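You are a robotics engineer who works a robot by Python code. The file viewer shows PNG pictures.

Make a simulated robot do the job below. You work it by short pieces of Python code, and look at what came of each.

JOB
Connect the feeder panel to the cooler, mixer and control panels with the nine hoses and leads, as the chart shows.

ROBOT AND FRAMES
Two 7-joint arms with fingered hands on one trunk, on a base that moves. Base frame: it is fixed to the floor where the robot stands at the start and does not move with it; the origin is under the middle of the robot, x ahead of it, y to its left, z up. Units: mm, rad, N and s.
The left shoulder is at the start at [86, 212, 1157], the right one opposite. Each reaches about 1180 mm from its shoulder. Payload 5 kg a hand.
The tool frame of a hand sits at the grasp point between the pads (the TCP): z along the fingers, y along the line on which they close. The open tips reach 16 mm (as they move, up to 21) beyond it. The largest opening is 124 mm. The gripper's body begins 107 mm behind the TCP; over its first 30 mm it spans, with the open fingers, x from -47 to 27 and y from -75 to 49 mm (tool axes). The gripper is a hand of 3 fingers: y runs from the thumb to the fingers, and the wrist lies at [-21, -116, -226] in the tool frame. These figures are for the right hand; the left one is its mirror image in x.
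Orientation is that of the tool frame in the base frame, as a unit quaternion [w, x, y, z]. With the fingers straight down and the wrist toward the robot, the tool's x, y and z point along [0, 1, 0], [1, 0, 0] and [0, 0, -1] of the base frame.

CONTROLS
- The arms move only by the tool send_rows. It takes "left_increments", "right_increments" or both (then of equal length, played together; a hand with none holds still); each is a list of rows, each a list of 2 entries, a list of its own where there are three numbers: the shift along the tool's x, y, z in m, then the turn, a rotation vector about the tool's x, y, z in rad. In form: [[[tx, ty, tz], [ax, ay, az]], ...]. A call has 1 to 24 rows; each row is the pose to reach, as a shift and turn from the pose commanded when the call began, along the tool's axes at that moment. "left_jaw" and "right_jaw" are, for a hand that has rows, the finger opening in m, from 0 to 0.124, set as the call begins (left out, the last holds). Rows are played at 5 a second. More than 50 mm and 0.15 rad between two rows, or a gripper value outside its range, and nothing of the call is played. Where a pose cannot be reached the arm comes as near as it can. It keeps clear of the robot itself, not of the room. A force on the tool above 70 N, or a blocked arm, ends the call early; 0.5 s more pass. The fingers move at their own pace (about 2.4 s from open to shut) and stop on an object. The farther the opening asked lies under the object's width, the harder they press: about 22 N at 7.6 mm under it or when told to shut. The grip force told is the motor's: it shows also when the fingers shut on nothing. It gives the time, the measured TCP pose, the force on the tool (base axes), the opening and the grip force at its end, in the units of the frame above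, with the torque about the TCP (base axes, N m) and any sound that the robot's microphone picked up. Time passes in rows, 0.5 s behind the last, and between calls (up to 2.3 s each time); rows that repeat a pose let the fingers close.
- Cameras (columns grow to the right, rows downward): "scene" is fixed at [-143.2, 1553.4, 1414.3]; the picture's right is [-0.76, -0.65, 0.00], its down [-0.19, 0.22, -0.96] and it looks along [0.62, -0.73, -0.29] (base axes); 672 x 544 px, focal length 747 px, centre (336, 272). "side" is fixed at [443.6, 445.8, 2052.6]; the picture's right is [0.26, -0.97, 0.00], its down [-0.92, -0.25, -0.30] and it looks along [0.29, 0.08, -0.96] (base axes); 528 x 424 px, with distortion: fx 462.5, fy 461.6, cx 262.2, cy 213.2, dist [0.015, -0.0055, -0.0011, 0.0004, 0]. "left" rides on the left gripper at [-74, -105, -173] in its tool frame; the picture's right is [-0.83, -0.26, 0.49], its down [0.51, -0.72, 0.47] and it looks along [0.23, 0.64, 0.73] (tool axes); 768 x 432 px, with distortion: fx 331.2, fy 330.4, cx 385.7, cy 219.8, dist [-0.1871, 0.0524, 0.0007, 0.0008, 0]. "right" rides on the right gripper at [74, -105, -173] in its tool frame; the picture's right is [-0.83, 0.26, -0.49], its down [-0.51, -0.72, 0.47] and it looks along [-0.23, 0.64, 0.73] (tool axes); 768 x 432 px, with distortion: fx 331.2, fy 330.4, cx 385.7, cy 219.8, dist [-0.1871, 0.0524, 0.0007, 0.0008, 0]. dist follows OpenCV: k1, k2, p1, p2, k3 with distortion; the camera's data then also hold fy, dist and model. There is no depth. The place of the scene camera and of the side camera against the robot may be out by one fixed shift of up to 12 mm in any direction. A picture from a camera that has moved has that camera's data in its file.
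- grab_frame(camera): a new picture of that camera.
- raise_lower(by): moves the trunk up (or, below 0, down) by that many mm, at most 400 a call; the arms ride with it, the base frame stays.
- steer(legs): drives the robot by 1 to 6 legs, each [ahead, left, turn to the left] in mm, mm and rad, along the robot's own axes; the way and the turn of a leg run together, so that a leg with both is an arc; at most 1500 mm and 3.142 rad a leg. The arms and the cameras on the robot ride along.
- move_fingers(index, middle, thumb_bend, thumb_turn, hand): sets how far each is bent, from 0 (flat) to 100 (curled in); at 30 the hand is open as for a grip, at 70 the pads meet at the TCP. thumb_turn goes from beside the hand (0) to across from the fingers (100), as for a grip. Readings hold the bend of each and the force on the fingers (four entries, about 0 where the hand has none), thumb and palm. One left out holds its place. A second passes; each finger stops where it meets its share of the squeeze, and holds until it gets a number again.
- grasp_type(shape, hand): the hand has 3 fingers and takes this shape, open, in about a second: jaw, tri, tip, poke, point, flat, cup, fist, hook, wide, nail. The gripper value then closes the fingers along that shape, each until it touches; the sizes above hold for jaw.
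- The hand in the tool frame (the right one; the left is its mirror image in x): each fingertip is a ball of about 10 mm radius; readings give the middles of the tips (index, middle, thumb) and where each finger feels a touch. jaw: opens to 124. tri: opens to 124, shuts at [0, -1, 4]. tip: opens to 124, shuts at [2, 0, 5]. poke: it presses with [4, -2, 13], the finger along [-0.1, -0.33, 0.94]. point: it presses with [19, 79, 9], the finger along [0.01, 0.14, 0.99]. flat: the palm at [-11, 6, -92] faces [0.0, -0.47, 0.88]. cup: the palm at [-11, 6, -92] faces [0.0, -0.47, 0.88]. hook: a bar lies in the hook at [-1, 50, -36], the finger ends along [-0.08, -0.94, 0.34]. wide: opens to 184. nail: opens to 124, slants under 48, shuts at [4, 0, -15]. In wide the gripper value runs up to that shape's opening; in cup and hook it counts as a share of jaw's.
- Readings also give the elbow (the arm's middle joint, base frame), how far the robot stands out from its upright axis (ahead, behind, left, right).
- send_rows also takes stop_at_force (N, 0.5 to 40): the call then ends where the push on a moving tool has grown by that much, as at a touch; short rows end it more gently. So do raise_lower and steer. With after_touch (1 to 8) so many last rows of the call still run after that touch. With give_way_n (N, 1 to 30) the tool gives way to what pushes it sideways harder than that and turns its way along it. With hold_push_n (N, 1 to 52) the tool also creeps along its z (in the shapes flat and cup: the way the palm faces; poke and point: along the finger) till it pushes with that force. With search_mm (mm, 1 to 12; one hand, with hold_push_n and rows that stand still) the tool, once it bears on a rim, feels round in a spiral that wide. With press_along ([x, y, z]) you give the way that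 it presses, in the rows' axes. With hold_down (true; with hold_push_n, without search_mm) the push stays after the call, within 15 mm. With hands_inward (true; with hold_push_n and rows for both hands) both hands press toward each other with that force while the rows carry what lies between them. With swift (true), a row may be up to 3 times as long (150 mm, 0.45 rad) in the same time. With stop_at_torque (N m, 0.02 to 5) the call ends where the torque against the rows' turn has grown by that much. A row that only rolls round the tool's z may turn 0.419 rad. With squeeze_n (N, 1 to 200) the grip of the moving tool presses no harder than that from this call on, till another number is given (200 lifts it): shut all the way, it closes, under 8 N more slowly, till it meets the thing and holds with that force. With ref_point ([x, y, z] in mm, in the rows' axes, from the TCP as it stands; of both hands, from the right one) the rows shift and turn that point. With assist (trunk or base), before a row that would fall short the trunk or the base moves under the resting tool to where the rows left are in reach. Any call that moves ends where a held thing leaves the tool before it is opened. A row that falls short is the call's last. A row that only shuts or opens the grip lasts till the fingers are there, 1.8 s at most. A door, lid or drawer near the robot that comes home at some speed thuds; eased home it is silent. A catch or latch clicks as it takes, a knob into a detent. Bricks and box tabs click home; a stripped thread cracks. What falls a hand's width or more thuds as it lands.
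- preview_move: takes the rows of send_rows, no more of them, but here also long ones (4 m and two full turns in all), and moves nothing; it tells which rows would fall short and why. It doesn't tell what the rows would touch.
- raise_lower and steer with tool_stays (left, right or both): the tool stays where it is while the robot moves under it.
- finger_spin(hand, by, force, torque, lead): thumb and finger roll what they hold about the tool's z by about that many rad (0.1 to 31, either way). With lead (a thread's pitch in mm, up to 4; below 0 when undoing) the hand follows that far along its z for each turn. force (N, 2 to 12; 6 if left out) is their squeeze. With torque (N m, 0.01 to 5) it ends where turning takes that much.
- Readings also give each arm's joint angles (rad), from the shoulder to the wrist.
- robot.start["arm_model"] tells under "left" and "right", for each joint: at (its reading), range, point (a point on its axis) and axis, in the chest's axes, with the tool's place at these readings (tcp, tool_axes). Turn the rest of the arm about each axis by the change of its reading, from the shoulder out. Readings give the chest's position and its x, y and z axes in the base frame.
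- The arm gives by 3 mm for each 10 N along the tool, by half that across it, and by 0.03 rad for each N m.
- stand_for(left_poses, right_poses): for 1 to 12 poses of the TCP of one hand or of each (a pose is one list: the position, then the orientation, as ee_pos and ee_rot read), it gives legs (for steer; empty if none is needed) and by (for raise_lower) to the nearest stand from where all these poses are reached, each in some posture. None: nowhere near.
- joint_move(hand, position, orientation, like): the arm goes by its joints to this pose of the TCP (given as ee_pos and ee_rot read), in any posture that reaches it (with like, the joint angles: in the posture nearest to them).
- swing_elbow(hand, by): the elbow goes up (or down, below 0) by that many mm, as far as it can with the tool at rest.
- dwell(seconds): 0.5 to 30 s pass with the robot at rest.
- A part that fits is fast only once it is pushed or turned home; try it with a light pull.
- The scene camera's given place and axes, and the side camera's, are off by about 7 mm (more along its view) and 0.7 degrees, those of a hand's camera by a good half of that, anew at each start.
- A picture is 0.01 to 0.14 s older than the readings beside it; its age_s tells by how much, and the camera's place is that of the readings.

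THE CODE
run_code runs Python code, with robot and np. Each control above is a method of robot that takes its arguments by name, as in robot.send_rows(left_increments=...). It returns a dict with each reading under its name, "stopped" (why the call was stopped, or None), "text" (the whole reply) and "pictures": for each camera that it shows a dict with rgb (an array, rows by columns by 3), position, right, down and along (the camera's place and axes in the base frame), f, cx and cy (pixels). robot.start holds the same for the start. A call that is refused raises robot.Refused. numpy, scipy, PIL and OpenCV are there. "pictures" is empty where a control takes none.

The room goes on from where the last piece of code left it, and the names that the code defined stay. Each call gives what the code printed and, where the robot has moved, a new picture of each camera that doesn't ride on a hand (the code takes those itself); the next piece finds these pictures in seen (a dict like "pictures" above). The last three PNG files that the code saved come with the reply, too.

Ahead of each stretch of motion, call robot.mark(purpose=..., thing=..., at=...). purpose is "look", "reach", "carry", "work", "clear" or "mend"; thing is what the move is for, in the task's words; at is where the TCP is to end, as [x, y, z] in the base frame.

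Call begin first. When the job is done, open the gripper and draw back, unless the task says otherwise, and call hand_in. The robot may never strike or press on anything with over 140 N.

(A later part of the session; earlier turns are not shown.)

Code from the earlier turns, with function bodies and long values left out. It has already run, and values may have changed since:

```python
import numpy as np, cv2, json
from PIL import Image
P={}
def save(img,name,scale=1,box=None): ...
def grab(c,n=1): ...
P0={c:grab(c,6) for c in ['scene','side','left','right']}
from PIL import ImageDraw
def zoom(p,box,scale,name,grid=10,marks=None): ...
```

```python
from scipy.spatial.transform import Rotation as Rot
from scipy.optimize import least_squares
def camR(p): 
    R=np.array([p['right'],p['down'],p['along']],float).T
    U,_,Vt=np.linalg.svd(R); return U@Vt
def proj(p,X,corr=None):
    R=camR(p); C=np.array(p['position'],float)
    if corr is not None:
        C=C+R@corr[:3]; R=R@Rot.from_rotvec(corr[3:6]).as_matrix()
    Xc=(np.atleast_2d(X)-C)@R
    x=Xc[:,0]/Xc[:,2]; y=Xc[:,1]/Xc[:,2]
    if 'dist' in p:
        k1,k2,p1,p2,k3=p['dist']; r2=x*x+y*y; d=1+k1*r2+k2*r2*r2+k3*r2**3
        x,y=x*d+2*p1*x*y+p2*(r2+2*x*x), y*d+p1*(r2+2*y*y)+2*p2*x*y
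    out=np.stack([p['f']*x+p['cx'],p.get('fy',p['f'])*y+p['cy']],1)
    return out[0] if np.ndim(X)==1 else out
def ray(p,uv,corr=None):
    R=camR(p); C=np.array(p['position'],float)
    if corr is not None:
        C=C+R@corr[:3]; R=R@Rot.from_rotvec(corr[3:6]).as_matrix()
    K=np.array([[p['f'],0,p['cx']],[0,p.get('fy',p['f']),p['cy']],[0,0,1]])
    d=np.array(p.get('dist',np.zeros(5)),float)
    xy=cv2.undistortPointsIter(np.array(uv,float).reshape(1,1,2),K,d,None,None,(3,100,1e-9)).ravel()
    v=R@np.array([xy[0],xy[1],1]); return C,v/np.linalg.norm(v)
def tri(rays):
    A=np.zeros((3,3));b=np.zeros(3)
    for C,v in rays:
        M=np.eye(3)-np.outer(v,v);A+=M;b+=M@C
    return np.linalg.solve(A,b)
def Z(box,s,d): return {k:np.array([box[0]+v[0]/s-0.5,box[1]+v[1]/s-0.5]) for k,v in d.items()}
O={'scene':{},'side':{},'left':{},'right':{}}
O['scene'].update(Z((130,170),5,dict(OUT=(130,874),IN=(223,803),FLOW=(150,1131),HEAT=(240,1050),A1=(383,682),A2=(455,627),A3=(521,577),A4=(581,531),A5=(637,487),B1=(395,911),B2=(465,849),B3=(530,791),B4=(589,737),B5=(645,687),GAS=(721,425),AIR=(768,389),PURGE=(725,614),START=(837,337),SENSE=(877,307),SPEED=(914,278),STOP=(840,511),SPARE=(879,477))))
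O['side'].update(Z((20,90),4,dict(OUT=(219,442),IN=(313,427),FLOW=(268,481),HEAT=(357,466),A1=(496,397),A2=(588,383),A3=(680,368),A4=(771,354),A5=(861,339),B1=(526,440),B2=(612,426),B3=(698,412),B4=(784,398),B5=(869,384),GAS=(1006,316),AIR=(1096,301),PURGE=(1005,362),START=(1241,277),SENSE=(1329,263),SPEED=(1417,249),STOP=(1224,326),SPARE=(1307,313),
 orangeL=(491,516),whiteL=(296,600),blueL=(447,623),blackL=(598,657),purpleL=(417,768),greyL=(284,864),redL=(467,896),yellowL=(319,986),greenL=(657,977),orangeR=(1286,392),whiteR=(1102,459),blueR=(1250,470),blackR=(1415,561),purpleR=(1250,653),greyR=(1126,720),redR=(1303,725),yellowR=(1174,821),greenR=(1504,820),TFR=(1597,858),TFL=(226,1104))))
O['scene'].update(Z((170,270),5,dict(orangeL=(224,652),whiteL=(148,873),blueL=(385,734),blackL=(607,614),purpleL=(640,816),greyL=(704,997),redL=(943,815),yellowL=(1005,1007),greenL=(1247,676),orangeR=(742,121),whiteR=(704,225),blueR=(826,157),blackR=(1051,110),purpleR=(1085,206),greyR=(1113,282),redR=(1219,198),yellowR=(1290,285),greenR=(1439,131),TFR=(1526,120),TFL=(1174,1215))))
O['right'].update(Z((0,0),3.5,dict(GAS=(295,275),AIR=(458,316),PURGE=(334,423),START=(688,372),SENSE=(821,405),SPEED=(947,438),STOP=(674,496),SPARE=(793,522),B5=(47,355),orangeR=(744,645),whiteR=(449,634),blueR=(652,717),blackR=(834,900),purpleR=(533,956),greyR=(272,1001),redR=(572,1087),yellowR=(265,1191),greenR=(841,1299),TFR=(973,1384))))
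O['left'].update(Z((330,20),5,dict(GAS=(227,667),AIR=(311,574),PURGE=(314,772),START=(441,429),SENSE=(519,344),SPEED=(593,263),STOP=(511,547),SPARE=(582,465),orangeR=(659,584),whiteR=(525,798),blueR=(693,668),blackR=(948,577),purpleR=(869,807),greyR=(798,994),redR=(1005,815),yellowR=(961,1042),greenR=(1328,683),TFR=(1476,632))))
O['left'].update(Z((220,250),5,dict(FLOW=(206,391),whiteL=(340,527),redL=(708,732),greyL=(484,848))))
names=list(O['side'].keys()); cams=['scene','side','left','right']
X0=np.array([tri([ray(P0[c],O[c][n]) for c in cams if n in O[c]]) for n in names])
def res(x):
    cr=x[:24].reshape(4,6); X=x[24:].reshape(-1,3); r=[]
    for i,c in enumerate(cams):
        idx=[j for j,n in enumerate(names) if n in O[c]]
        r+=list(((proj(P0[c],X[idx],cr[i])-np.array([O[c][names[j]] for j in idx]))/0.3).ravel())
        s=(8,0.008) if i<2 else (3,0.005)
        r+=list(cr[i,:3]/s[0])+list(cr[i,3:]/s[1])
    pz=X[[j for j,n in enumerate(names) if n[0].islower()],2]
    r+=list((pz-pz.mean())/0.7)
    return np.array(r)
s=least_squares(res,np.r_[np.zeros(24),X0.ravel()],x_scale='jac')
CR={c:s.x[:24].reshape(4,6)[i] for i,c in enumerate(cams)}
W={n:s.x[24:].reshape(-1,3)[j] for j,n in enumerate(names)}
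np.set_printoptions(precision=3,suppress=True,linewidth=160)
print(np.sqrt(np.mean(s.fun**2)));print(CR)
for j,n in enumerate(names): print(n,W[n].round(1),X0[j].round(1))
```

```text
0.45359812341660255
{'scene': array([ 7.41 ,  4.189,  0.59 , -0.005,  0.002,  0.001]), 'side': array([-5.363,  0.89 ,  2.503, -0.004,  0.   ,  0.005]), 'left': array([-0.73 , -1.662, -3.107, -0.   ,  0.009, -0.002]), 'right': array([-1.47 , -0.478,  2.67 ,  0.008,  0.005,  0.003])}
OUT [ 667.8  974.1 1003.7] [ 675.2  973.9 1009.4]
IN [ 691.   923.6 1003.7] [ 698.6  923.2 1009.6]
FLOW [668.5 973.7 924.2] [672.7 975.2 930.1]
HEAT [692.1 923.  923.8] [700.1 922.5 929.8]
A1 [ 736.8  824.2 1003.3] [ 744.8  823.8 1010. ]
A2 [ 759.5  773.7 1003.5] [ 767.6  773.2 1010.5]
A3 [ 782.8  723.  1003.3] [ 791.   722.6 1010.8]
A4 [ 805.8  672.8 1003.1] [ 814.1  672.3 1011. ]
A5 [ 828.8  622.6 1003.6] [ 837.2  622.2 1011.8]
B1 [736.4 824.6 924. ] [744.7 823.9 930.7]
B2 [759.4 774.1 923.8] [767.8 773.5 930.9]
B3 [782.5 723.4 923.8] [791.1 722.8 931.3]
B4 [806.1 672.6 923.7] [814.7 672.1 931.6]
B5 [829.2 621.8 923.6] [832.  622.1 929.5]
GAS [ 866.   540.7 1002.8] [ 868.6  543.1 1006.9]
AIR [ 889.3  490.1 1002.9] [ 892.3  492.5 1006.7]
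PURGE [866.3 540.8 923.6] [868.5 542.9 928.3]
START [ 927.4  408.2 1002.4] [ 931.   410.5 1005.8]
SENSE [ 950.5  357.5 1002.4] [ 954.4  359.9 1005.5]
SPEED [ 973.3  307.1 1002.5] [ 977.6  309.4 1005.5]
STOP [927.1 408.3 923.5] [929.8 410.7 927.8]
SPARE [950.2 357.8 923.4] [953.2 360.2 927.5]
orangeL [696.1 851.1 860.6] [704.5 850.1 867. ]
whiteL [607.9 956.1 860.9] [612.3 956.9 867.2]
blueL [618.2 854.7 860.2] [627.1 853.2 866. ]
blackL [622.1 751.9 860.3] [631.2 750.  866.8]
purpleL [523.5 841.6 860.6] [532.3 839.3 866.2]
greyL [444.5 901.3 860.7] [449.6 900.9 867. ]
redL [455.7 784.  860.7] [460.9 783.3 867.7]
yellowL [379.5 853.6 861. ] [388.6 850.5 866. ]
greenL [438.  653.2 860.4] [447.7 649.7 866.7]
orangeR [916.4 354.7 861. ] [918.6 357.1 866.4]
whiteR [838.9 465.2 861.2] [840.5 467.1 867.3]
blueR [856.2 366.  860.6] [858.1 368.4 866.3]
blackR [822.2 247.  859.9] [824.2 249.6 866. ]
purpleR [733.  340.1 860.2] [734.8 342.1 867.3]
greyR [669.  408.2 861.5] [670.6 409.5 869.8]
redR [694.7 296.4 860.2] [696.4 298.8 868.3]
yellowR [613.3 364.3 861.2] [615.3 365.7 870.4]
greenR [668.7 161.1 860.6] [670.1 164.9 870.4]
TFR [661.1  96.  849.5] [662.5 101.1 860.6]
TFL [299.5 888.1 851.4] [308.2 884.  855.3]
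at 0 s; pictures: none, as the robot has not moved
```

```python
socks=[n for n in names if n[0].isupper() and n[0:2]!='TF']
A=np.array([W[n][:2] for n in socks]); c=A.mean(0); u,s_,vt=np.linalg.svd(A-c)
nv=vt[1]*np.sign(vt[1][0]); HEAD=np.arctan2(nv[1],nv[0]); print('heading',HEAD)
RT=Rot.from_euler('z',HEAD).as_matrix()   # table frame -> base
def T(X): return np.asarray(X)@RT      # base->table
def B(X): return np.asarray(X)@RT.T    # table->base
for n in names: print(n,T(W[n]).round(1))
def onz(c,uv,z,p=None,corr=None):
    C,v=ray(P0[c] if p is None else p,uv,CR[c] if corr is None else corr); return C+v*(z-C[2])/v[2]
# post: vertical line through scene ray
for uv in [(103,20),(146,480)]:
    C,v=ray(P0['scene'],uv,CR['scene']); print('scene ray',T(C),T(v))
for z in [800,850,900,1000,1100,1200,1300]:
    print(z,T(onz('side',(5,234),z)).round(),T(onz('side',(65,256),z)).round(), T(onz('side',(37,253),z)).round(),T(onz('left',(252,402),z)).round(), T(onz('left',(250,378),z)).round())
def tp(d): return T(tri([ray(P0[c],uv,CR[c]) for c,uv in d.items()])).round()
print('chart BL',tp({'scene':(153,258),'side':(77,172)}),'chart BR',tp({'scene':(267.5,197),'side':(283,139),'left':(351,106.5)}))
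print('chart TL',tp({'scene':(135,15),'left':(5,196)}),'chart TR',tp({'scene':(263,23),'side':(292,46)}))
print('ctrl top R',tp({'scene':(316,181),'side':(399,130),'right':(314,83)}),'feeder top L',tp({'scene':(192,253),'side':(116,176)}))
print('bench corner',tp({'scene':(442,262),'right':(341,329),'left':(605,85)}))
zoom(P0['side'],(0,0,528,424),2.5,'a.png',grid=20)
zoom(P0['scene'],(0,0,672,544),2,'b.png',grid=20)
```

```text
heading 0.4292448620127333
OUT [1012.6  607.8 1003.7]
IN [1012.7  552.2 1003.7]
FLOW [1013.1  607.2  924.2]
HEAT [1013.4  551.2  923.8]
A1 [1013.   442.8 1003.3]
A2 [1012.6  387.5 1003.5]
A3 [1012.7  331.7 1003.3]
A4 [1012.7  276.4 1003.1]
A5 [1012.8  221.2 1003.6]
B1 [1012.8  443.3  924. ]
B2 [1012.7  387.9  923.8]
B3 [1012.6  332.1  923.8]
B4 [1012.9  276.1  923.7]
B5 [1012.8  220.2  923.6]
GAS [1012.5  131.3 1002.8]
AIR [1012.6   75.5 1002.9]
PURGE [1012.8  131.2  923.6]
START [1013.1  -14.8 1002.4]
SENSE [1013.   -70.5 1002.4]
SPEED [1012.8 -125.8 1002.5]
STOP [1012.9  -14.6  923.5]
SPARE [1012.9  -70.1  923.4]
orangeL [987.2 484.2 860.6]
whiteL [950.6 616.3 860.9]
blueL [917.8 519.9 860.2]
blackL [878.6 424.8 860.3]
purpleL [826.3 547.3 860.6]
greyL [779.3 634.6 860.7]
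redL [740.6 523.2 860.7]
yellowL [700.4 618.2 861. ]
greenL [670.1 411.6 860.4]
orangeR [980.9 -58.9 861. ]
whiteR [956.4  73.9 861.2]
blueR [930.9 -23.5 860.6]
blackR [ 850.4 -117.6  859.9]
purpleR [808.1   4.2 860.2]
greyR [778.2  92.8 861.5]
redR [755.1 -19.6 860.2]
yellowR [709.3  76.  861.2]
greenR [ 675.1 -131.8  860.6]
TFR [ 641.1 -187.9  849.5]
TFL [641.9 682.8 851.4]
scene ray [ 508.982 1470.691 1410.122] [ 0.531 -0.847  0.023]
scene ray [ 508.982 1470.691 1410.122] [ 0.449 -0.722 -0.527]
800 [1027.  877.  800.] [936. 716. 800.] [958. 791. 800.] [989. 819. 800.] [1050.  793.  800.]
850 [1010.  851.  850.] [922. 697. 850.] [943. 769. 850.] [947. 776. 850.] [1004.  752.  850.]
900 [992. 825. 900.] [908. 677. 900.] [928. 746. 900.] [906. 733. 900.] [958. 712. 900.]
1000 [ 957.  772. 1000.] [ 881.  638. 1000.] [ 899.  701. 1000.] [ 823.  648. 1000.] [ 866.  630. 1000.]
1100 [ 922.  720. 1100.] [ 853.  598. 1100.] [ 869.  656. 1100.] [ 740.  563. 1100.] [ 773.  549. 1100.]
1200 [ 887.  668. 1200.] [ 825.  559. 1200.] [ 840.  610. 1200.] [ 657.  478. 1200.] [ 681.  468. 1200.]
1300 [ 852.  616. 1300.] [ 798.  520. 1300.] [ 811.  565. 1300.] [ 575.  392. 1300.] [ 588.  387. 1300.]
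chart BL [1033.  559. 1113.] chart BR [1033.  103. 1112.]
chart TL [1033.  560. 1439.] chart TR [1032.  103. 1439.]
ctrl top R [1015. -162. 1099.] feeder top L [1014.  479. 1101.]
bench corner [ 732. -281.  895.]
at 0 s; pictures: a.png, b.png
```

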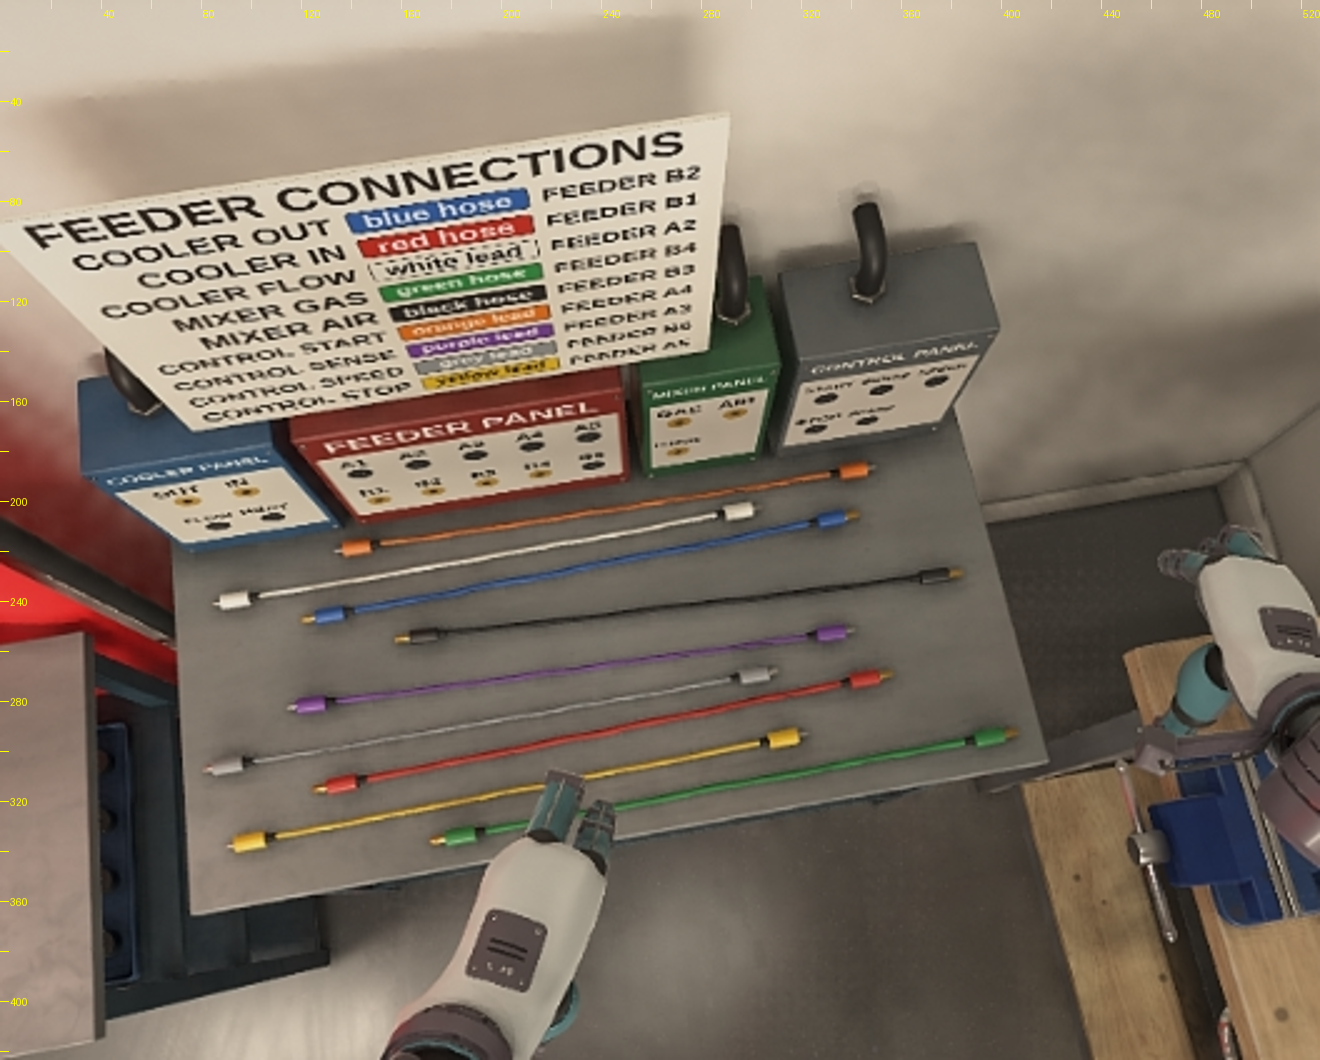

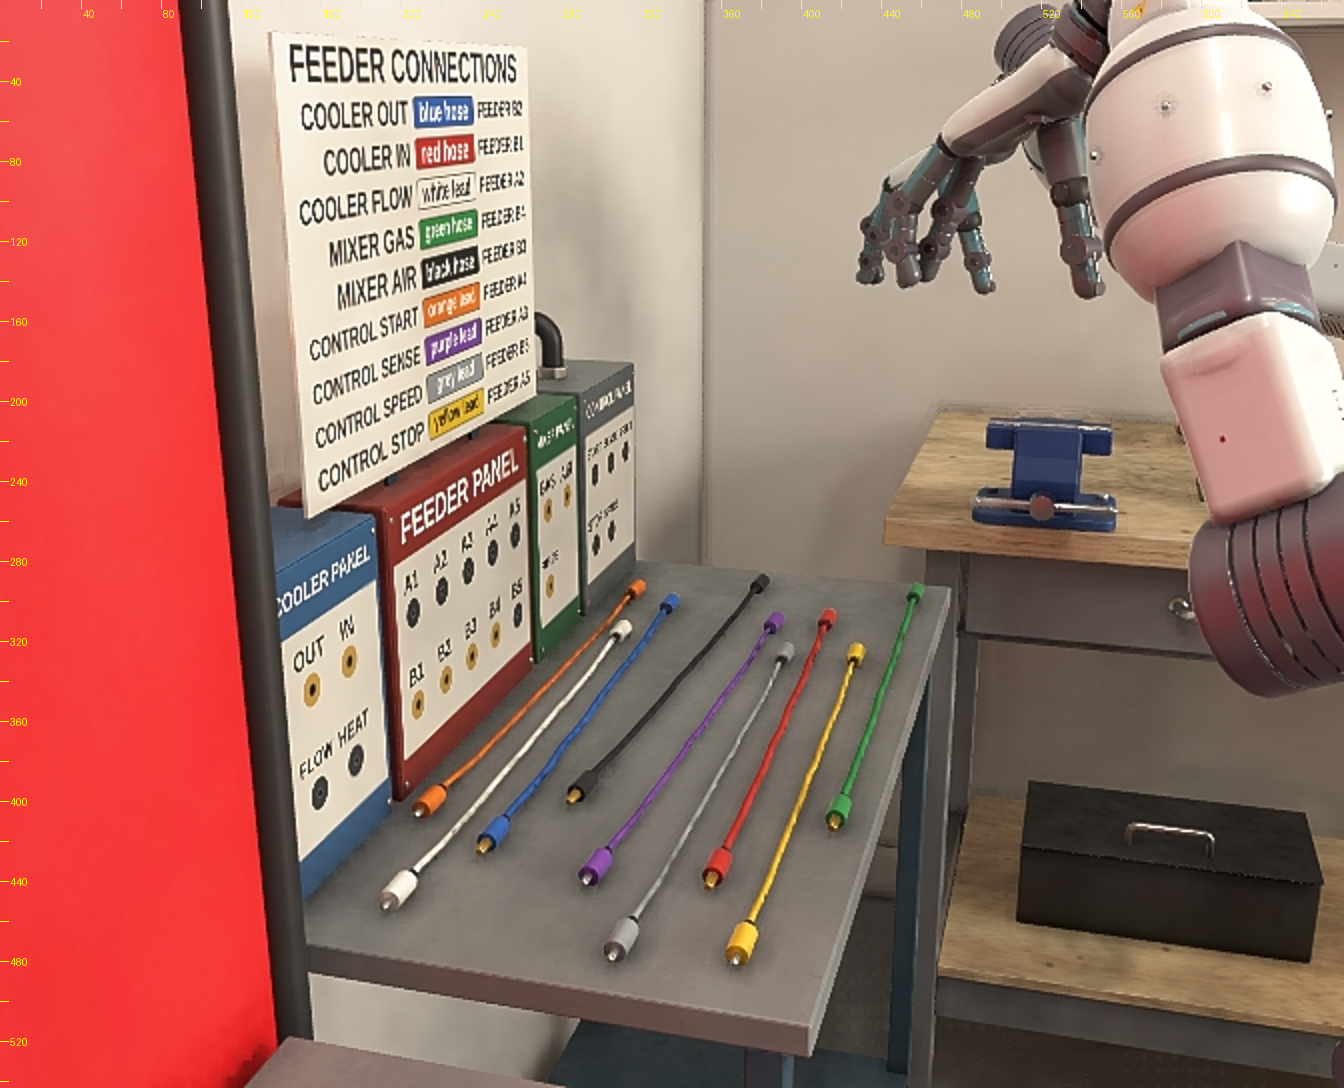

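```python
AM=robot.start['arm_model']
def fk(side,q,full=False):
    m=AM[side]; R=np.eye(3); t=np.zeros(3); pts=[];axs=[]
    for i in range(7):
        a=np.array(m['axis'][i]);a=a/np.linalg.norm(a);p=np.array(m['point'][i])
        pts.append(R@p+t);axs.append(R@a)
        Ri=Rot.from_rotvec(a*(q[i]-m['at'][i])).as_matrix()
        t=t+R@(p-Ri@p); R=R@Ri
    pos=R@np.array(m['tcp'])+t; Rm=R@np.array(m['tool_axes']).T
    return (pos,Rm,np.array(pts),np.array(axs)) if full else (pos,Rm)
def ik(side,pos,Rm,q0,w=0.0,it=60):
    rg=np.array(AM[side]['range']); q=np.array(q0,float); mid=rg.mean(1); half=(rg[:,1]-rg[:,0])/2
    for k in range(it):
        p,R,pts,axs=fk(side,q,True)
        e=np.r_[(pos-p)/300,Rot.from_matrix(Rm@R.T).as_rotvec()]
        J=np.vstack([np.cross(axs,p-pts).T/300,axs.T])
        Ji=J.T@np.linalg.inv(J@J.T+1e-3*np.eye(6))
        g=-((q-mid)/half)**3*w*(k<it-8)
        dq=Ji@e+(np.eye(7)-Ji@J)@g
        dq*=min(1,0.3/np.abs(dq).max()); q=np.clip(q+dq,rg[:,0],rg[:,1])
    return q,np.linalg.norm(e)
def Rpick(side,th,yaw=0,roll=0):
    s,c=np.sin(th),np.cos(th); sg=1 if side=='left' else -1
    y=np.array([1.,0,0]); z=np.array([0,sg*s,-c]); R=np.array([np.cross(y,z),y,z]).T
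    R=Rot.from_euler('y',-roll).as_matrix()@R      # roll>0: fingers point toward the panel
    return Rot.from_euler('z',yaw).as_matrix()@R
def Rins(side,th,roll=0): return Rpick(side,th,-np.pi/2 if side=='left' else np.pi/2,roll)
def quat(R): x,y,z,w=Rot.from_matrix(R).as_quat(); return [w,x,y,z]
def q2R(q): return Rot.from_quat([q[1],q[2],q[3],q[0]]).as_matrix()
TW={n:T(W[n]) for n in names}
th=np.radians(42)
poses={'left':[(k,TW[k],Rpick('left',th)) for k in ['orangeL','whiteL','greyL','yellowL','greenL']]+[(k,TW[k]-[20,0,0],Rins('left',th)) for k in ['OUT','FLOW','A3','B5','A5']],
 'right':[(k,TW[k],Rpick('right',th)) for k in ['orangeR','whiteR','blackR','yellowR','greenR']]+[(k,TW[k]-[20,0,0],Rins('right',th)) for k in ['B1','A2','GAS','SPEED','STOP']]}
print(robot.stand_for(left_poses=[list(B(p))+quat(RT@R) for k,p,R in poses['left']],right_poses=[list(B(p))+quat(RT@R) for k,p,R in poses['right']])['text'])
Rc0=np.array(robot.start['chest axes']).T
for n0,cz,pit in [(100,1167,32.6),(200,1167,32.6),(200,1300,20),(280,1300,20)]:
    Rc=Rot.from_euler('y',np.radians(pit)).as_matrix(); C=np.array([n0+70*pit/32.6,245,cz]); print('---',n0,cz)
    for side in ['left','right']:
        for k,p,R in poses[side]:
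            q,e=ik(side,Rc.T@(p-C),Rc.T@R,[0.8,0.6,0.3 if side=='left' else -0.3,1.5,0,-0.5,0],0.3)
            print(side,k,q.round(2),round(e,3),(Rc@fk(side,q,True)[2][3]+C).round())
```

```text
legs: [[0.0, 300.0, 0.0], [0.0, 0.0, 0.262]]
by: 0.0
--- 100 1167
left orangeL [ 1.27  0.11 -0.35  1.57 -0.46 -1.65 -0.14] 0.0 [521. 495. 814.]
left whiteL [ 1.17  0.25 -0.19  1.71 -0.35 -1.6  -0.27] 0.0 [479. 567. 792.]
left greyL [ 0.88  0.14  0.02  2.18 -0.44 -1.71 -0.51] 0.0 [365. 524. 716.]
left yellowL [ 0.76  0.07  0.04  2.37 -0.5  -1.75 -0.58] 0.0 [311. 490. 694.]
left greenL [ 0.7  -0.21 -0.39  2.34 -0.97 -1.79 -0.49] 0.0 [282. 345. 699.]
left OUT [ 1.55  0.9  -0.57  1.5   1.59 -1.19 -1.49] 0.0 [ 464.  819. 1007.]
left FLOW [ 1.42  0.88 -0.54  1.5   1.56 -1.12 -1.56] 0.0 [447. 814. 968.]
left A3 [ 1.71  0.65 -0.88  1.67  1.26 -1.06 -1.  ] 0.0 [ 558.  724. 1012.]
left B5 [ 1.66  0.49 -0.98  1.63  1.06 -0.98 -0.87] 0.0 [582. 657. 972.]
left A5 [ 1.77  0.49 -0.97  1.64  1.12 -1.06 -0.84] 0.0 [ 600.  656. 1017.]
right orangeR [ 1.25  0.22 -0.32  1.61 -0.36 -1.63 -0.15] 0.0 [510. -58. 814.]
right whiteR [ 1.24  0.01 -0.39  1.62 -0.56 -1.72 -0.13] 0.0 [509.  41. 801.]
right blackR [ 1.    0.17 -0.09  2.   -0.43 -1.69 -0.39] 0.0 [415. -46. 742.]
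right yellowR [ 0.78 -0.19 -0.35  2.26 -0.92 -1.79 -0.46] 0.0 [317. 134. 706.]
right greenR [ 0.71  0.08  0.05  2.43 -0.48 -1.76 -0.59] 0.0 [291.  -5. 690.]
right B1 [ 1.75  0.21 -1.11  1.46  0.89 -0.97 -0.7 ] 0.0 [631. -35. 989.]
right A2 [ 1.83  0.3  -1.06  1.53  1.01 -1.05 -0.72] 0.0 [ 636.  -79. 1030.]
right GAS [ 1.7   0.69 -0.86  1.67  1.3  -1.07 -1.04] 0.0 [ 547. -249. 1011.]
right SPEED [ 1.55  0.9  -0.57  1.49  1.6  -1.2  -1.51] 0.0 [ 462. -331. 1007.]
right STOP [ 1.49  0.83 -0.7   1.6   1.46 -1.03 -1.36] 0.0 [ 473. -305.  973.]
--- 200 1167
left orangeL [ 1.08  0.01 -0.24  1.87 -0.61 -1.71 -0.31] 0.0 [550. 451. 755.]
left whiteL [ 0.99  0.15 -0.06  2.   -0.44 -1.67 -0.42] 0.0 [515. 527. 740.]
left greyL [ 0.72  0.1   0.07  2.41 -0.45 -1.76 -0.59] 0.0 [394. 505. 691.]
left yellowL [ 0.58  0.05  0.07  2.51 -0.49 -1.78 -0.63] 0.143 [330. 481. 679.]
left greenL [ 0.49 -0.24 -0.51  2.51 -1.11 -1.76 -0.54] 0.046 [283. 325. 695.]
left OUT [ 1.36  1.09 -0.48  1.79  1.65 -1.12 -1.37] 0.0 [ 478.  873. 1014.]
left FLOW [ 1.21  1.07 -0.45  1.79  1.61 -1.03 -1.45] 0.0 [459. 868. 979.]
left A3 [ 1.67  0.79 -0.9   1.96  1.21 -1.06 -0.79] 0.0 [ 615.  777. 1015.]
left B5 [ 1.61  0.6  -1.02  1.92  0.95 -1.02 -0.66] 0.0 [652. 703. 966.]
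left A5 [ 1.75  0.6  -1.01  1.93  1.05 -1.1  -0.62] 0.0 [ 674.  703. 1016.]
right orangeR [ 1.06  0.09 -0.16  1.91 -0.52 -1.69 -0.35] 0.0 [541.  -3. 751.]
right whiteR [ 1.04 -0.09 -0.31  1.91 -0.73 -1.76 -0.3 ] 0.0 [533.  86. 748.]
right blackR [ 0.84  0.08 -0.01  2.25 -0.5  -1.73 -0.53] 0.0 [447.  -6. 706.]
right yellowR [ 0.58 -0.23 -0.45  2.47 -1.05 -1.78 -0.53] 0.0 [325. 158. 694.]
right greenR [ 0.53  0.06  0.09  2.51 -0.47 -1.79 -0.62] 0.242 [302.   1. 678.]
right B1 [ 1.71  0.29 -1.16  1.75  0.77 -1.06 -0.47] 0.0 [718. -72. 975.]
right A2 [ 1.81  0.39 -1.11  1.83  0.92 -1.12 -0.49] 0.0 [ 723. -119. 1025.]
right GAS [ 1.65  0.84 -0.88  1.96  1.26 -1.05 -0.84] 0.0 [ 599. -303. 1017.]
right SPEED [ 1.36  1.1  -0.49  1.78  1.67 -1.11 -1.39] 0.0 [ 474. -386. 1017.]
right STOP [ 1.38  1.03 -0.7   1.89  1.46 -0.93 -1.2 ] 0.0 [ 499. -365.  993.]
--- 200 1300
left orangeL [ 0.78  0.13 -0.36  1.68 -0.53 -1.54 -0.03] 0.0 [493. 507. 876.]
left whiteL [ 0.67  0.27 -0.19  1.81 -0.39 -1.47 -0.14] 0.0 [441. 580. 865.]
left greyL [ 0.32  0.25 -0.04  2.22 -0.41 -1.5  -0.24] 0.0 [283. 573. 828.]
left yellowL [ 0.15  0.22 -0.04  2.38 -0.47 -1.51 -0.24] 0.0 [205. 559. 828.]
left greenL [ 0.14 -0.06 -0.46  2.34 -0.96 -1.59 -0.17] 0.0 [196. 413. 820.]
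left OUT [ 0.97  1.01 -0.49  1.7   1.59 -0.99 -1.53] 0.0 [ 444.  852. 1092.]
left FLOW [ 1.43  1.18 -1.32  1.64 -1.17  0.56  1.4 ] 0.0 [ 456.  885. 1198.]
left A3 [ 1.27  0.76 -0.95  1.87  1.1  -0.89 -0.9 ] 0.0 [ 566.  767. 1090.]
left B5 [ 1.21  0.56 -1.03  1.78  0.85 -0.85 -0.79] 0.0 [ 595.  685. 1034.]
left A5 [ 1.34  0.58 -1.04  1.83  0.93 -0.93 -0.72] 0.0 [ 619.  695. 1079.]
right orangeR [ 0.75  0.22 -0.3   1.72 -0.45 -1.51 -0.06] 0.0 [478. -60. 875.]
right whiteR [ 0.75  0.04 -0.42  1.72 -0.63 -1.6  -0.01] 0.0 [478.  28. 865.]
right blackR [ 0.47  0.23 -0.13  2.06 -0.44 -1.51 -0.2 ] 0.0 [354. -74. 835.]
right yellowR [ 0.23 -0.05 -0.43  2.28 -0.91 -1.61 -0.18] 0.0 [239.  74. 816.]
right greenR [ 0.09  0.23 -0.02  2.43 -0.46 -1.5  -0.22] 0.0 [176. -75. 834.]
right B1 [ 1.31  0.26 -1.17  1.61  0.66 -0.89 -0.59] 0.0 [ 655.  -60. 1035.]
right A2 [ 1.41  0.38 -1.14  1.73  0.79 -0.96 -0.58] 0.0 [ 666. -114. 1082.]
right GAS [ 1.27  0.81 -0.94  1.87  1.16 -0.87 -0.95] 0.0 [ 553. -294. 1097.]
right SPEED [ 0.97  1.02 -0.49  1.69  1.61 -0.98 -1.55] 0.0 [ 442. -365. 1095.]
right STOP [ 1.03  0.95 -0.76  1.75  1.43 -0.78 -1.37] 0.0 [ 469. -342. 1078.]
--- 280 1300
left orangeL [ 0.62  0.09 -0.3   1.9  -0.61 -1.57 -0.12] 0.0 [501. 487. 842.]
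left whiteL [ 0.51  0.24 -0.12  2.01 -0.43 -1.5  -0.2 ] 0.0 [451. 567. 839.]
left greyL [ 0.14  0.25 -0.01  2.38 -0.43 -1.5  -0.23] 0.0 [281. 573. 832.]
left yellowL [-0.05  0.23 -0.02  2.51 -0.48 -1.47 -0.2 ] 0.021 [194. 564. 850.]
left greenL [-0.05 -0.04 -0.54  2.46 -1.06 -1.55 -0.14] 0.0 [187. 420. 841.]
left OUT [ 0.74  1.15 -0.35  1.91  1.61 -0.9  -1.47] 0.0 [ 452.  887. 1113.]
left FLOW [ 0.78  1.19 -0.59  1.85  1.68 -0.7  -1.58] 0.0 [ 450.  894. 1129.]
left A3 [ 1.21  0.86 -0.95  2.08  1.01 -0.9  -0.75] 0.0 [ 608.  801. 1090.]
left B5 [ 1.13  0.63 -1.03  1.99  0.73 -0.91 -0.65] 0.0 [ 641.  712. 1018.]
left A5 [ 1.29  0.65 -1.06  2.05  0.82 -0.99 -0.57] 0.0 [ 673.  723. 1071.]
right orangeR [ 0.59  0.17 -0.23  1.94 -0.52 -1.53 -0.15] 0.0 [487. -38. 842.]
right whiteR [ 0.58 -0.   -0.39  1.93 -0.73 -1.62 -0.1 ] 0.0 [483.  49. 835.]
right blackR [ 0.31  0.21 -0.08  2.24 -0.47 -1.52 -0.23] 0.0 [358. -64. 824.]
right yellowR [ 0.05 -0.05 -0.49  2.41 -1.   -1.58 -0.16] 0.0 [231.  74. 828.]
right greenR [-0.12  0.24 -0.    2.51 -0.48 -1.45 -0.17] 0.098 [162. -82. 863.]
right B1 [ 1.24  0.31 -1.19  1.82  0.53 -0.99 -0.45] 0.0 [ 713.  -81. 1012.]
right A2 [ 1.37  0.43 -1.17  1.94  0.68 -1.05 -0.42] 0.0 [ 731. -137. 1070.]
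right GAS [ 1.2   0.92 -0.94  2.08  1.06 -0.86 -0.79] 0.0 [ 592. -329. 1103.]
right SPEED [ 0.78  1.2  -0.43  1.9   1.67 -0.85 -1.5 ] 0.0 [ 450. -407. 1136.]
right STOP [ 0.96  1.12 -0.82  1.96  1.38 -0.66 -1.24] 0.0 [ 496. -386. 1117.]
at 0 s; pictures: scene, side
```

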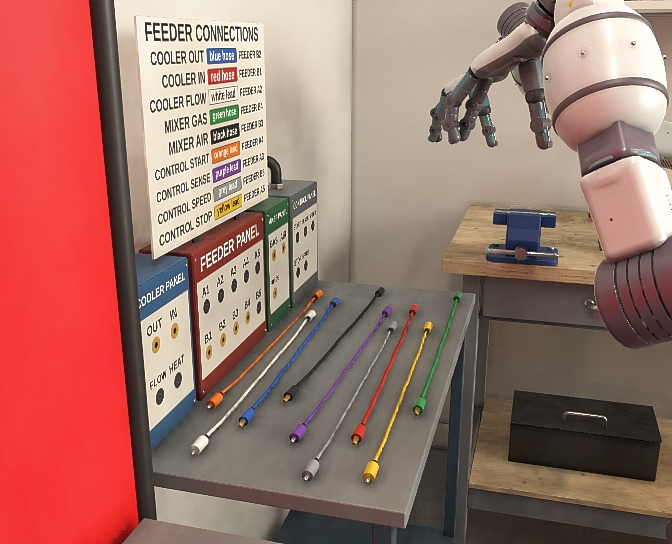

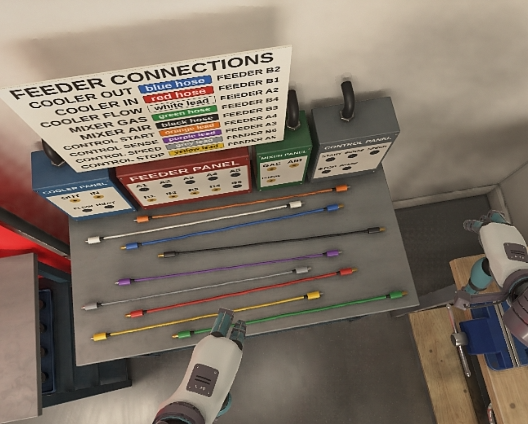

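```python
tgt=B([120,245,0])[:2]; h=HEAD
V=np.array([[np.sin(h),-(1-np.cos(h))],[1-np.cos(h),np.sin(h)]])/h
al=np.linalg.solve(V,tgt-[0.1,2.0]); print(al)
robot.mark(purpose='reach',thing='hoses and leads on the table',at=list(B([820,367,1207])))
r=robot.steer(legs=[[float(al[0]),float(al[1]),float(h-0.002)]])
print(r['text'])
print(T(list(r['robot x, y, heading'][:2])+[0]))
```

```text
[ 65.042 265.034]
t: 3.4
left_ee_pos: [156.6, 902.1, 1268.2]
left_ee_rot: [-0.001, 0.535, 0.845, 0.001]
left_wrist_force: [0.0, 0.3, -0.4]
left_wrist_torque: [0.01, 0.0, 0.02]
left_finger_gap: 123.9
left_grasp_force: 0.0
left_shape: jaw
left_bend: [30.0, 30.0, 30.0, 97.0]
left_finger forces: [0.1, 0.0, 0.1, 0.1, 0.0, 0.1]
left_fingertips: [[-8.8, 71.0, 4.2], [16.1, 70.0, 4.9], [-0.3, -71.8, 2.3]]
left_joint angles: [0.38, 1.45, 1.244, 2.138, 1.726, -1.957, 0.49]
left_elbow: [-204.5, 933.0, 1132.0]
right_ee_pos: [585.5, 679.0, 1207.2]
right_ee_rot: [0.0, 0.535, 0.845, 0.0]
right_wrist_force: [-0.2, 0.2, 0.7]
right_wrist_torque: [-0.04, 0.02, -0.04]
right_finger_gap: 123.9
right_grasp_force: 0.0
right_shape: jaw
right_bend: [30.0, 30.0, 30.0, 97.0]
right_finger forces: [0.0, 0.0, 0.0, 0.0, 0.1, 0.0]
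right_fingertips: [[9.0, 70.4, 3.1], [-16.1, 71.9, 5.3], [-0.4, -72.0, 1.9]]
right_joint angles: [2.192, 0.199, -1.025, 1.74, 1.009, -2.011, 1.25]
right_elbow: [630.6, 258.1, 1200.9]
trunk travel left (down, up): [-350.0, 213.0]
robot x, y, heading: [5.4, 269.0, 0.44]
stands out: [795.0, 284.0, 770.0, 355.0]
chest position: [69.3, 298.9, 1168.5]
chest axes: [[0.762, 0.3601, -0.5382], [-0.4274, 0.904, -0.0004], [0.4865, 0.2303, 0.8428]]
[116.864 242.349   0.   ]
at 3 s; pictures: scene, side
```

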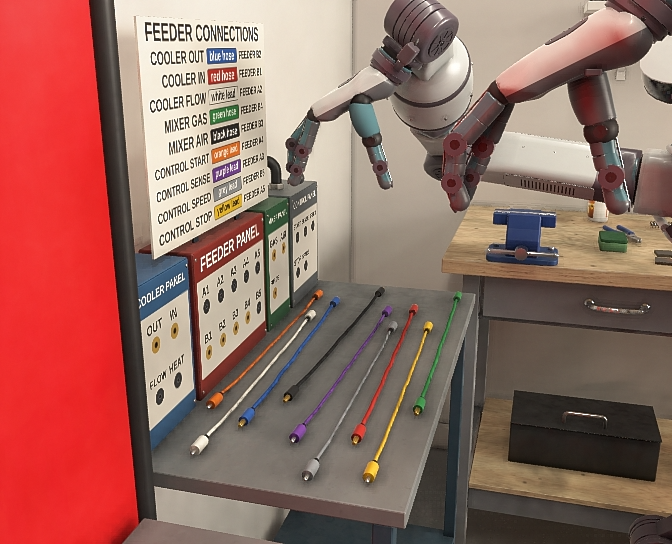

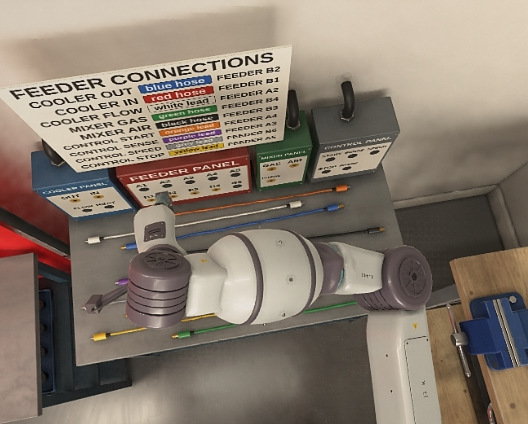

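```python
P1={c:grab(c,4) for c in ['scene','side','left','right']}; S1=r
r=robot.mark(purpose='reach',thing='plugs of the first lead',at=list(B([815,372,1207])))
r=robot.grasp_type(shape='tip',hand='left')
r=robot.grasp_type(shape='tip',hand='right'); print(r['text'])
P2={c:grab(c,4) for c in ['scene','side','left','right']}; S2=r
save(P1['right']['rgb'],'a.png',1.5); save(P1['left']['rgb'],'b.png',1.5)
zoom(P2['scene'],(270,0,672,230),4,'c.png')
```

```text
t: 5.4
left_ee_pos: [156.7, 901.6, 1268.4]
left_ee_rot: [-0.001, 0.535, 0.845, 0.001]
left_wrist_force: [0.5, -0.3, 0.5]
left_wrist_torque: [-0.03, 0.01, -0.01]
left_finger_gap: 115.7
left_grasp_force: 0.1
left_shape: tip
left_bend: [31.0, 93.0, 30.0, 97.0]
left_finger forces: [0.1, 0.1, 0.0, 0.1, 0.1, 0.0]
left_fingertips: [[-1.6, 70.4, 3.9], [12.7, -4.3, -57.6], [-0.3, -71.8, 2.3]]
left_joint angles: [0.38, 1.45, 1.244, 2.138, 1.726, -1.957, 0.49]
left_elbow: [-204.5, 933.0, 1132.0]
right_ee_pos: [585.0, 677.6, 1206.7]
right_ee_rot: [0.001, 0.536, 0.844, 0.0]
right_wrist_force: [0.1, -0.3, 0.0]
right_wrist_torque: [-0.01, -0.01, -0.01]
right_finger_gap: 119.0
right_grasp_force: 0.0
right_shape: tip
right_bend: [32.0, 92.0, 30.0, 97.0]
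right_finger forces: [0.0, 0.0, 0.0, 0.0, 0.1, 0.0]
right_fingertips: [[0.7, 67.0, 3.6], [-13.2, -4.2, -55.0], [-0.4, -72.0, 1.9]]
right_joint angles: [2.192, 0.199, -1.025, 1.74, 1.009, -2.011, 1.25]
right_elbow: [630.6, 258.1, 1200.9]
trunk travel left (down, up): [-350.0, 213.0]
robot x, y, heading: [5.4, 269.0, 0.44]
stands out: [779.0, 284.0, 770.0, 356.0]
chest position: [69.4, 298.4, 1168.5]
chest axes: [[0.762, 0.3602, -0.5381], [-0.4274, 0.9041, 0.0], [0.4865, 0.23, 0.8429]]
at 10 s; pictures: scene, side, a.png, b.png, c.png
```

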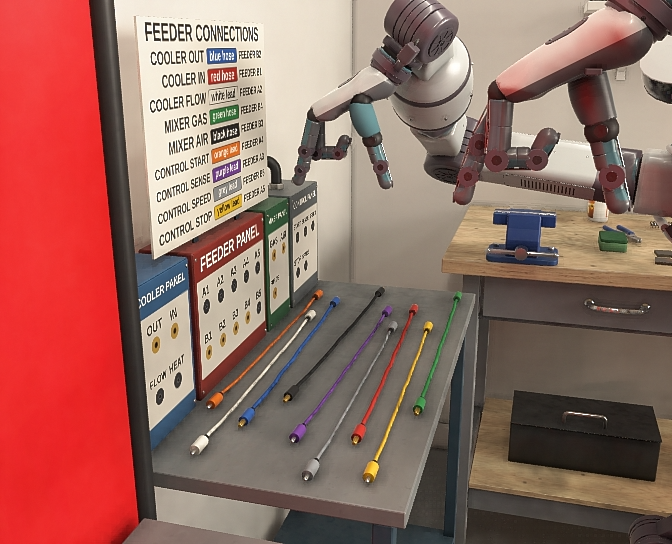

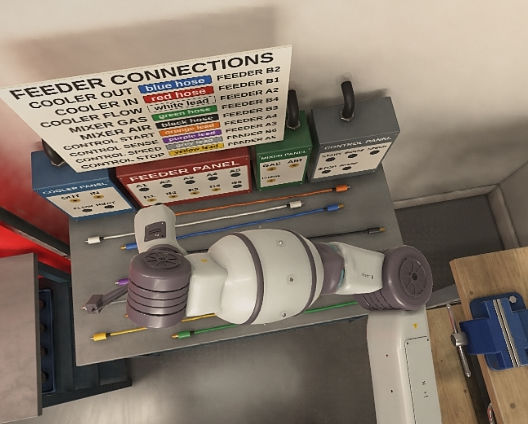

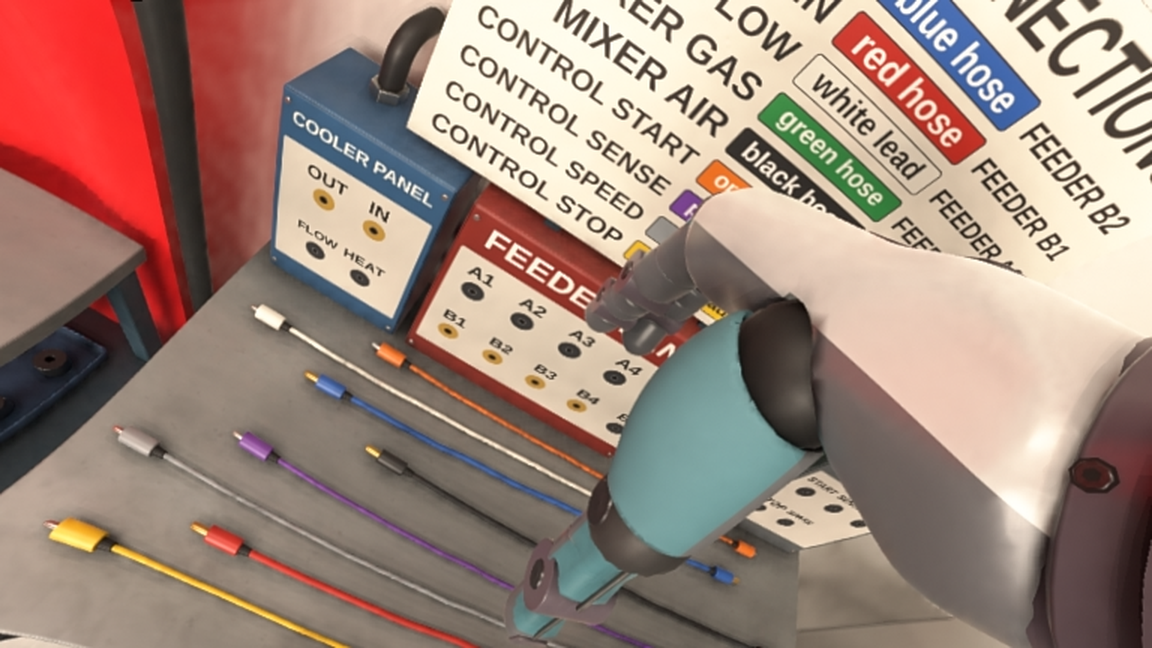

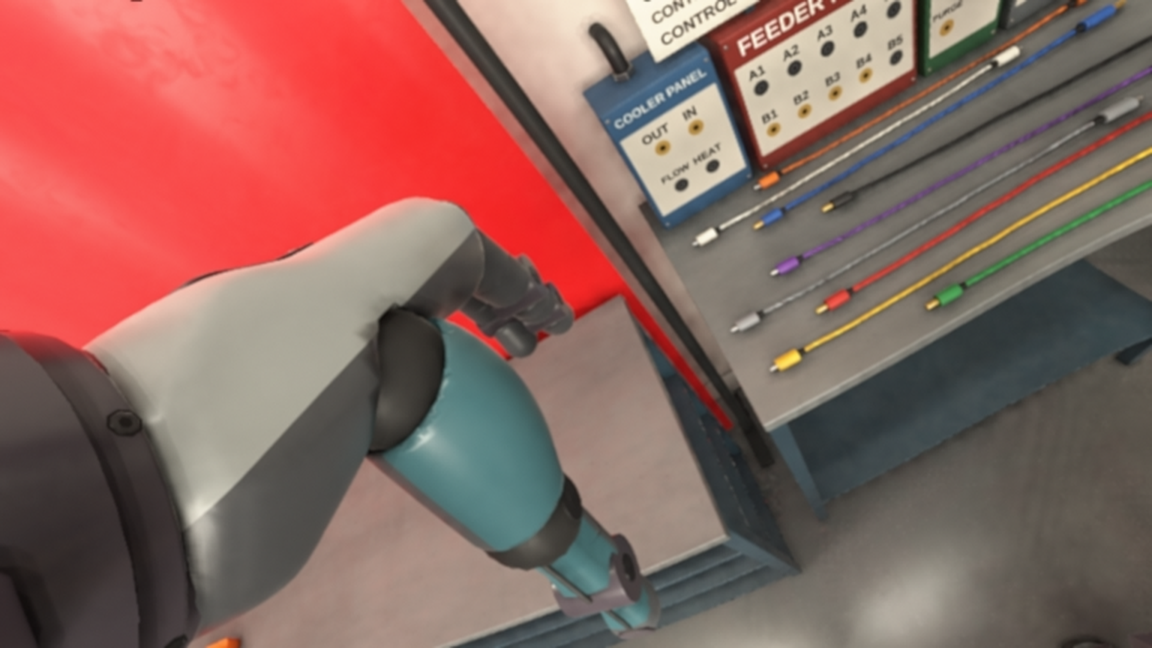

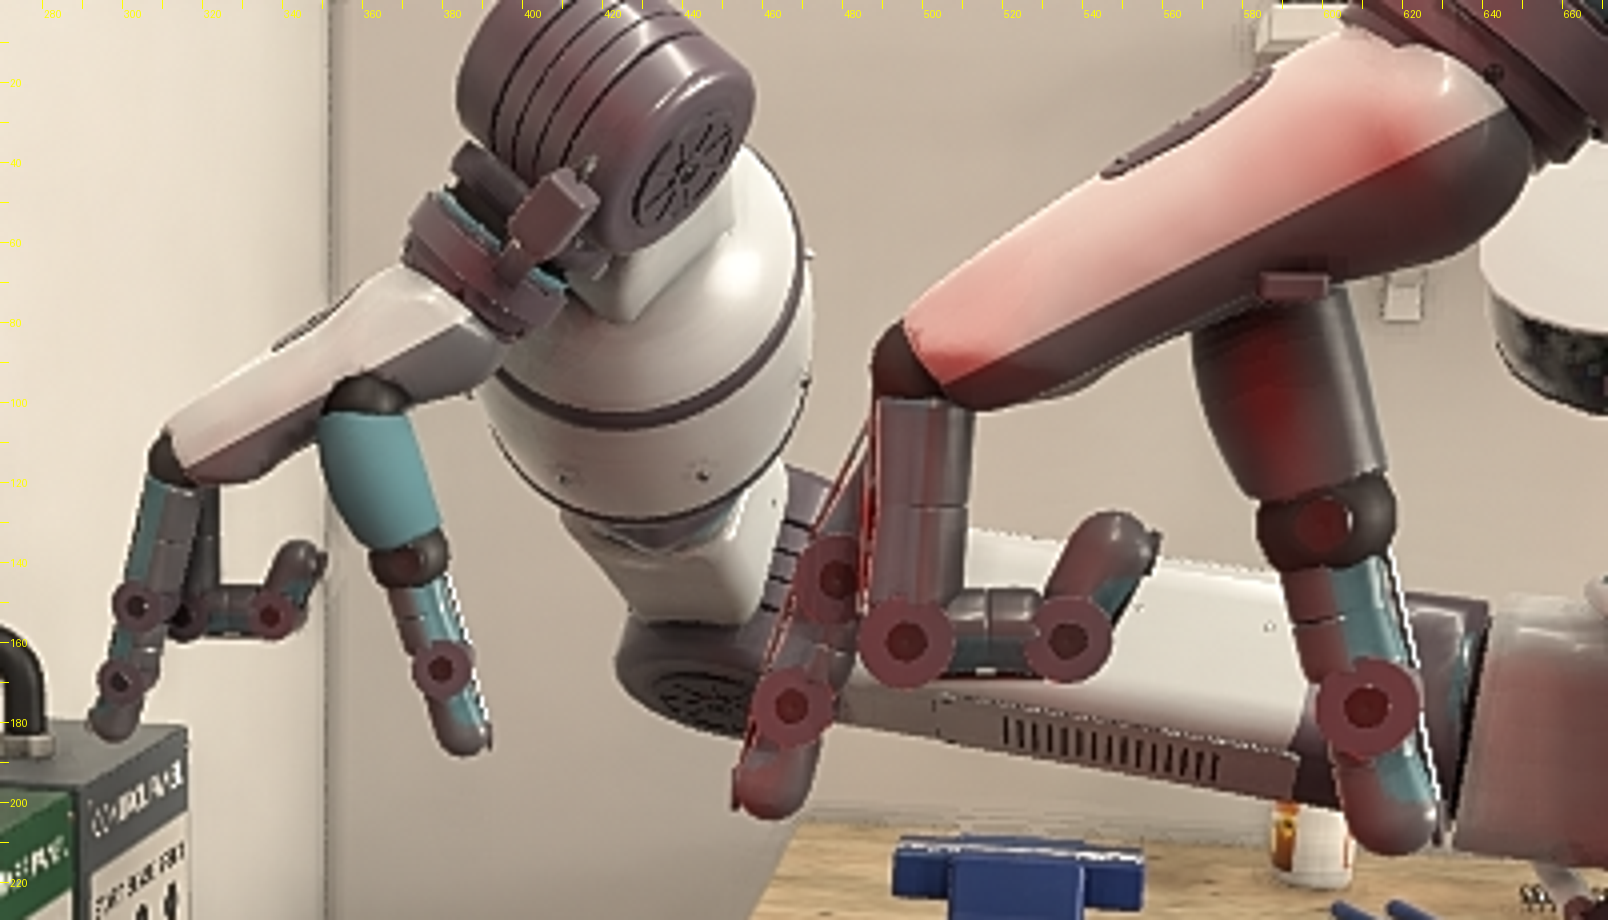

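```python
robot.mark(purpose='reach',thing='blue hose',at=list(map(float,r['left_ee_pos'])))
r=robot.raise_lower(by=170,tool_stays='both'); print(r['text'])
zoom(P1['right'],(20,60,440,432),3.6,'a.png')
zoom(P1['left'],(400,0,768,270),4,'b.png')
```

```text
t: 13.3
left_ee_pos: [155.8, 902.8, 1267.6]
left_ee_rot: [-0.001, 0.535, 0.845, 0.0]
left_wrist_force: [-1.1, -0.6, 0.7]
left_wrist_torque: [0.01, 0.0, 0.02]
left_finger_gap: 115.7
left_grasp_force: 0.0
left_shape: tip
left_bend: [31.0, 93.0, 30.0, 97.0]
left_finger forces: [0.1, 0.0, 0.1, 0.0, 0.0, 0.0]
left_fingertips: [[-1.6, 70.4, 3.9], [12.7, -4.3, -57.6], [-0.3, -71.8, 2.3]]
left_joint angles: [0.115, 1.136, 0.955, 2.316, 1.412, -1.836, 0.386]
left_elbow: [-248.6, 876.6, 1158.8]
right_ee_pos: [587.0, 678.2, 1206.3]
right_ee_rot: [-0.001, 0.535, 0.845, -0.001]
right_wrist_force: [-0.1, 0.3, 0.4]
right_wrist_torque: [0.02, 0.03, -0.01]
right_finger_gap: 118.9
right_grasp_force: 0.0
right_shape: tip
right_bend: [32.0, 93.0, 30.0, 97.0]
right_finger forces: [0.1, 0.0, 0.0, 0.1, 0.0, 0.0]
right_fingertips: [[0.7, 67.0, 3.6], [-13.3, -4.1, -56.5], [-0.4, -72.0, 1.9]]
right_joint angles: [1.751, 0.286, -1.244, 1.778, 0.876, -1.758, 1.304]
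right_elbow: [599.5, 199.7, 1299.1]
trunk travel left (down, up): [-520.0, 43.0]
robot x, y, heading: [5.3, 269.0, 0.44]
stands out: [779.0, 260.0, 744.0, 391.0]
chest position: [23.9, 275.8, 1341.2]
chest axes: [[0.868, 0.4103, -0.2795], [-0.4274, 0.9041, 0.0], [0.2527, 0.1194, 0.9601]]
at 13 s; pictures: scene, side, a.png, b.png
```

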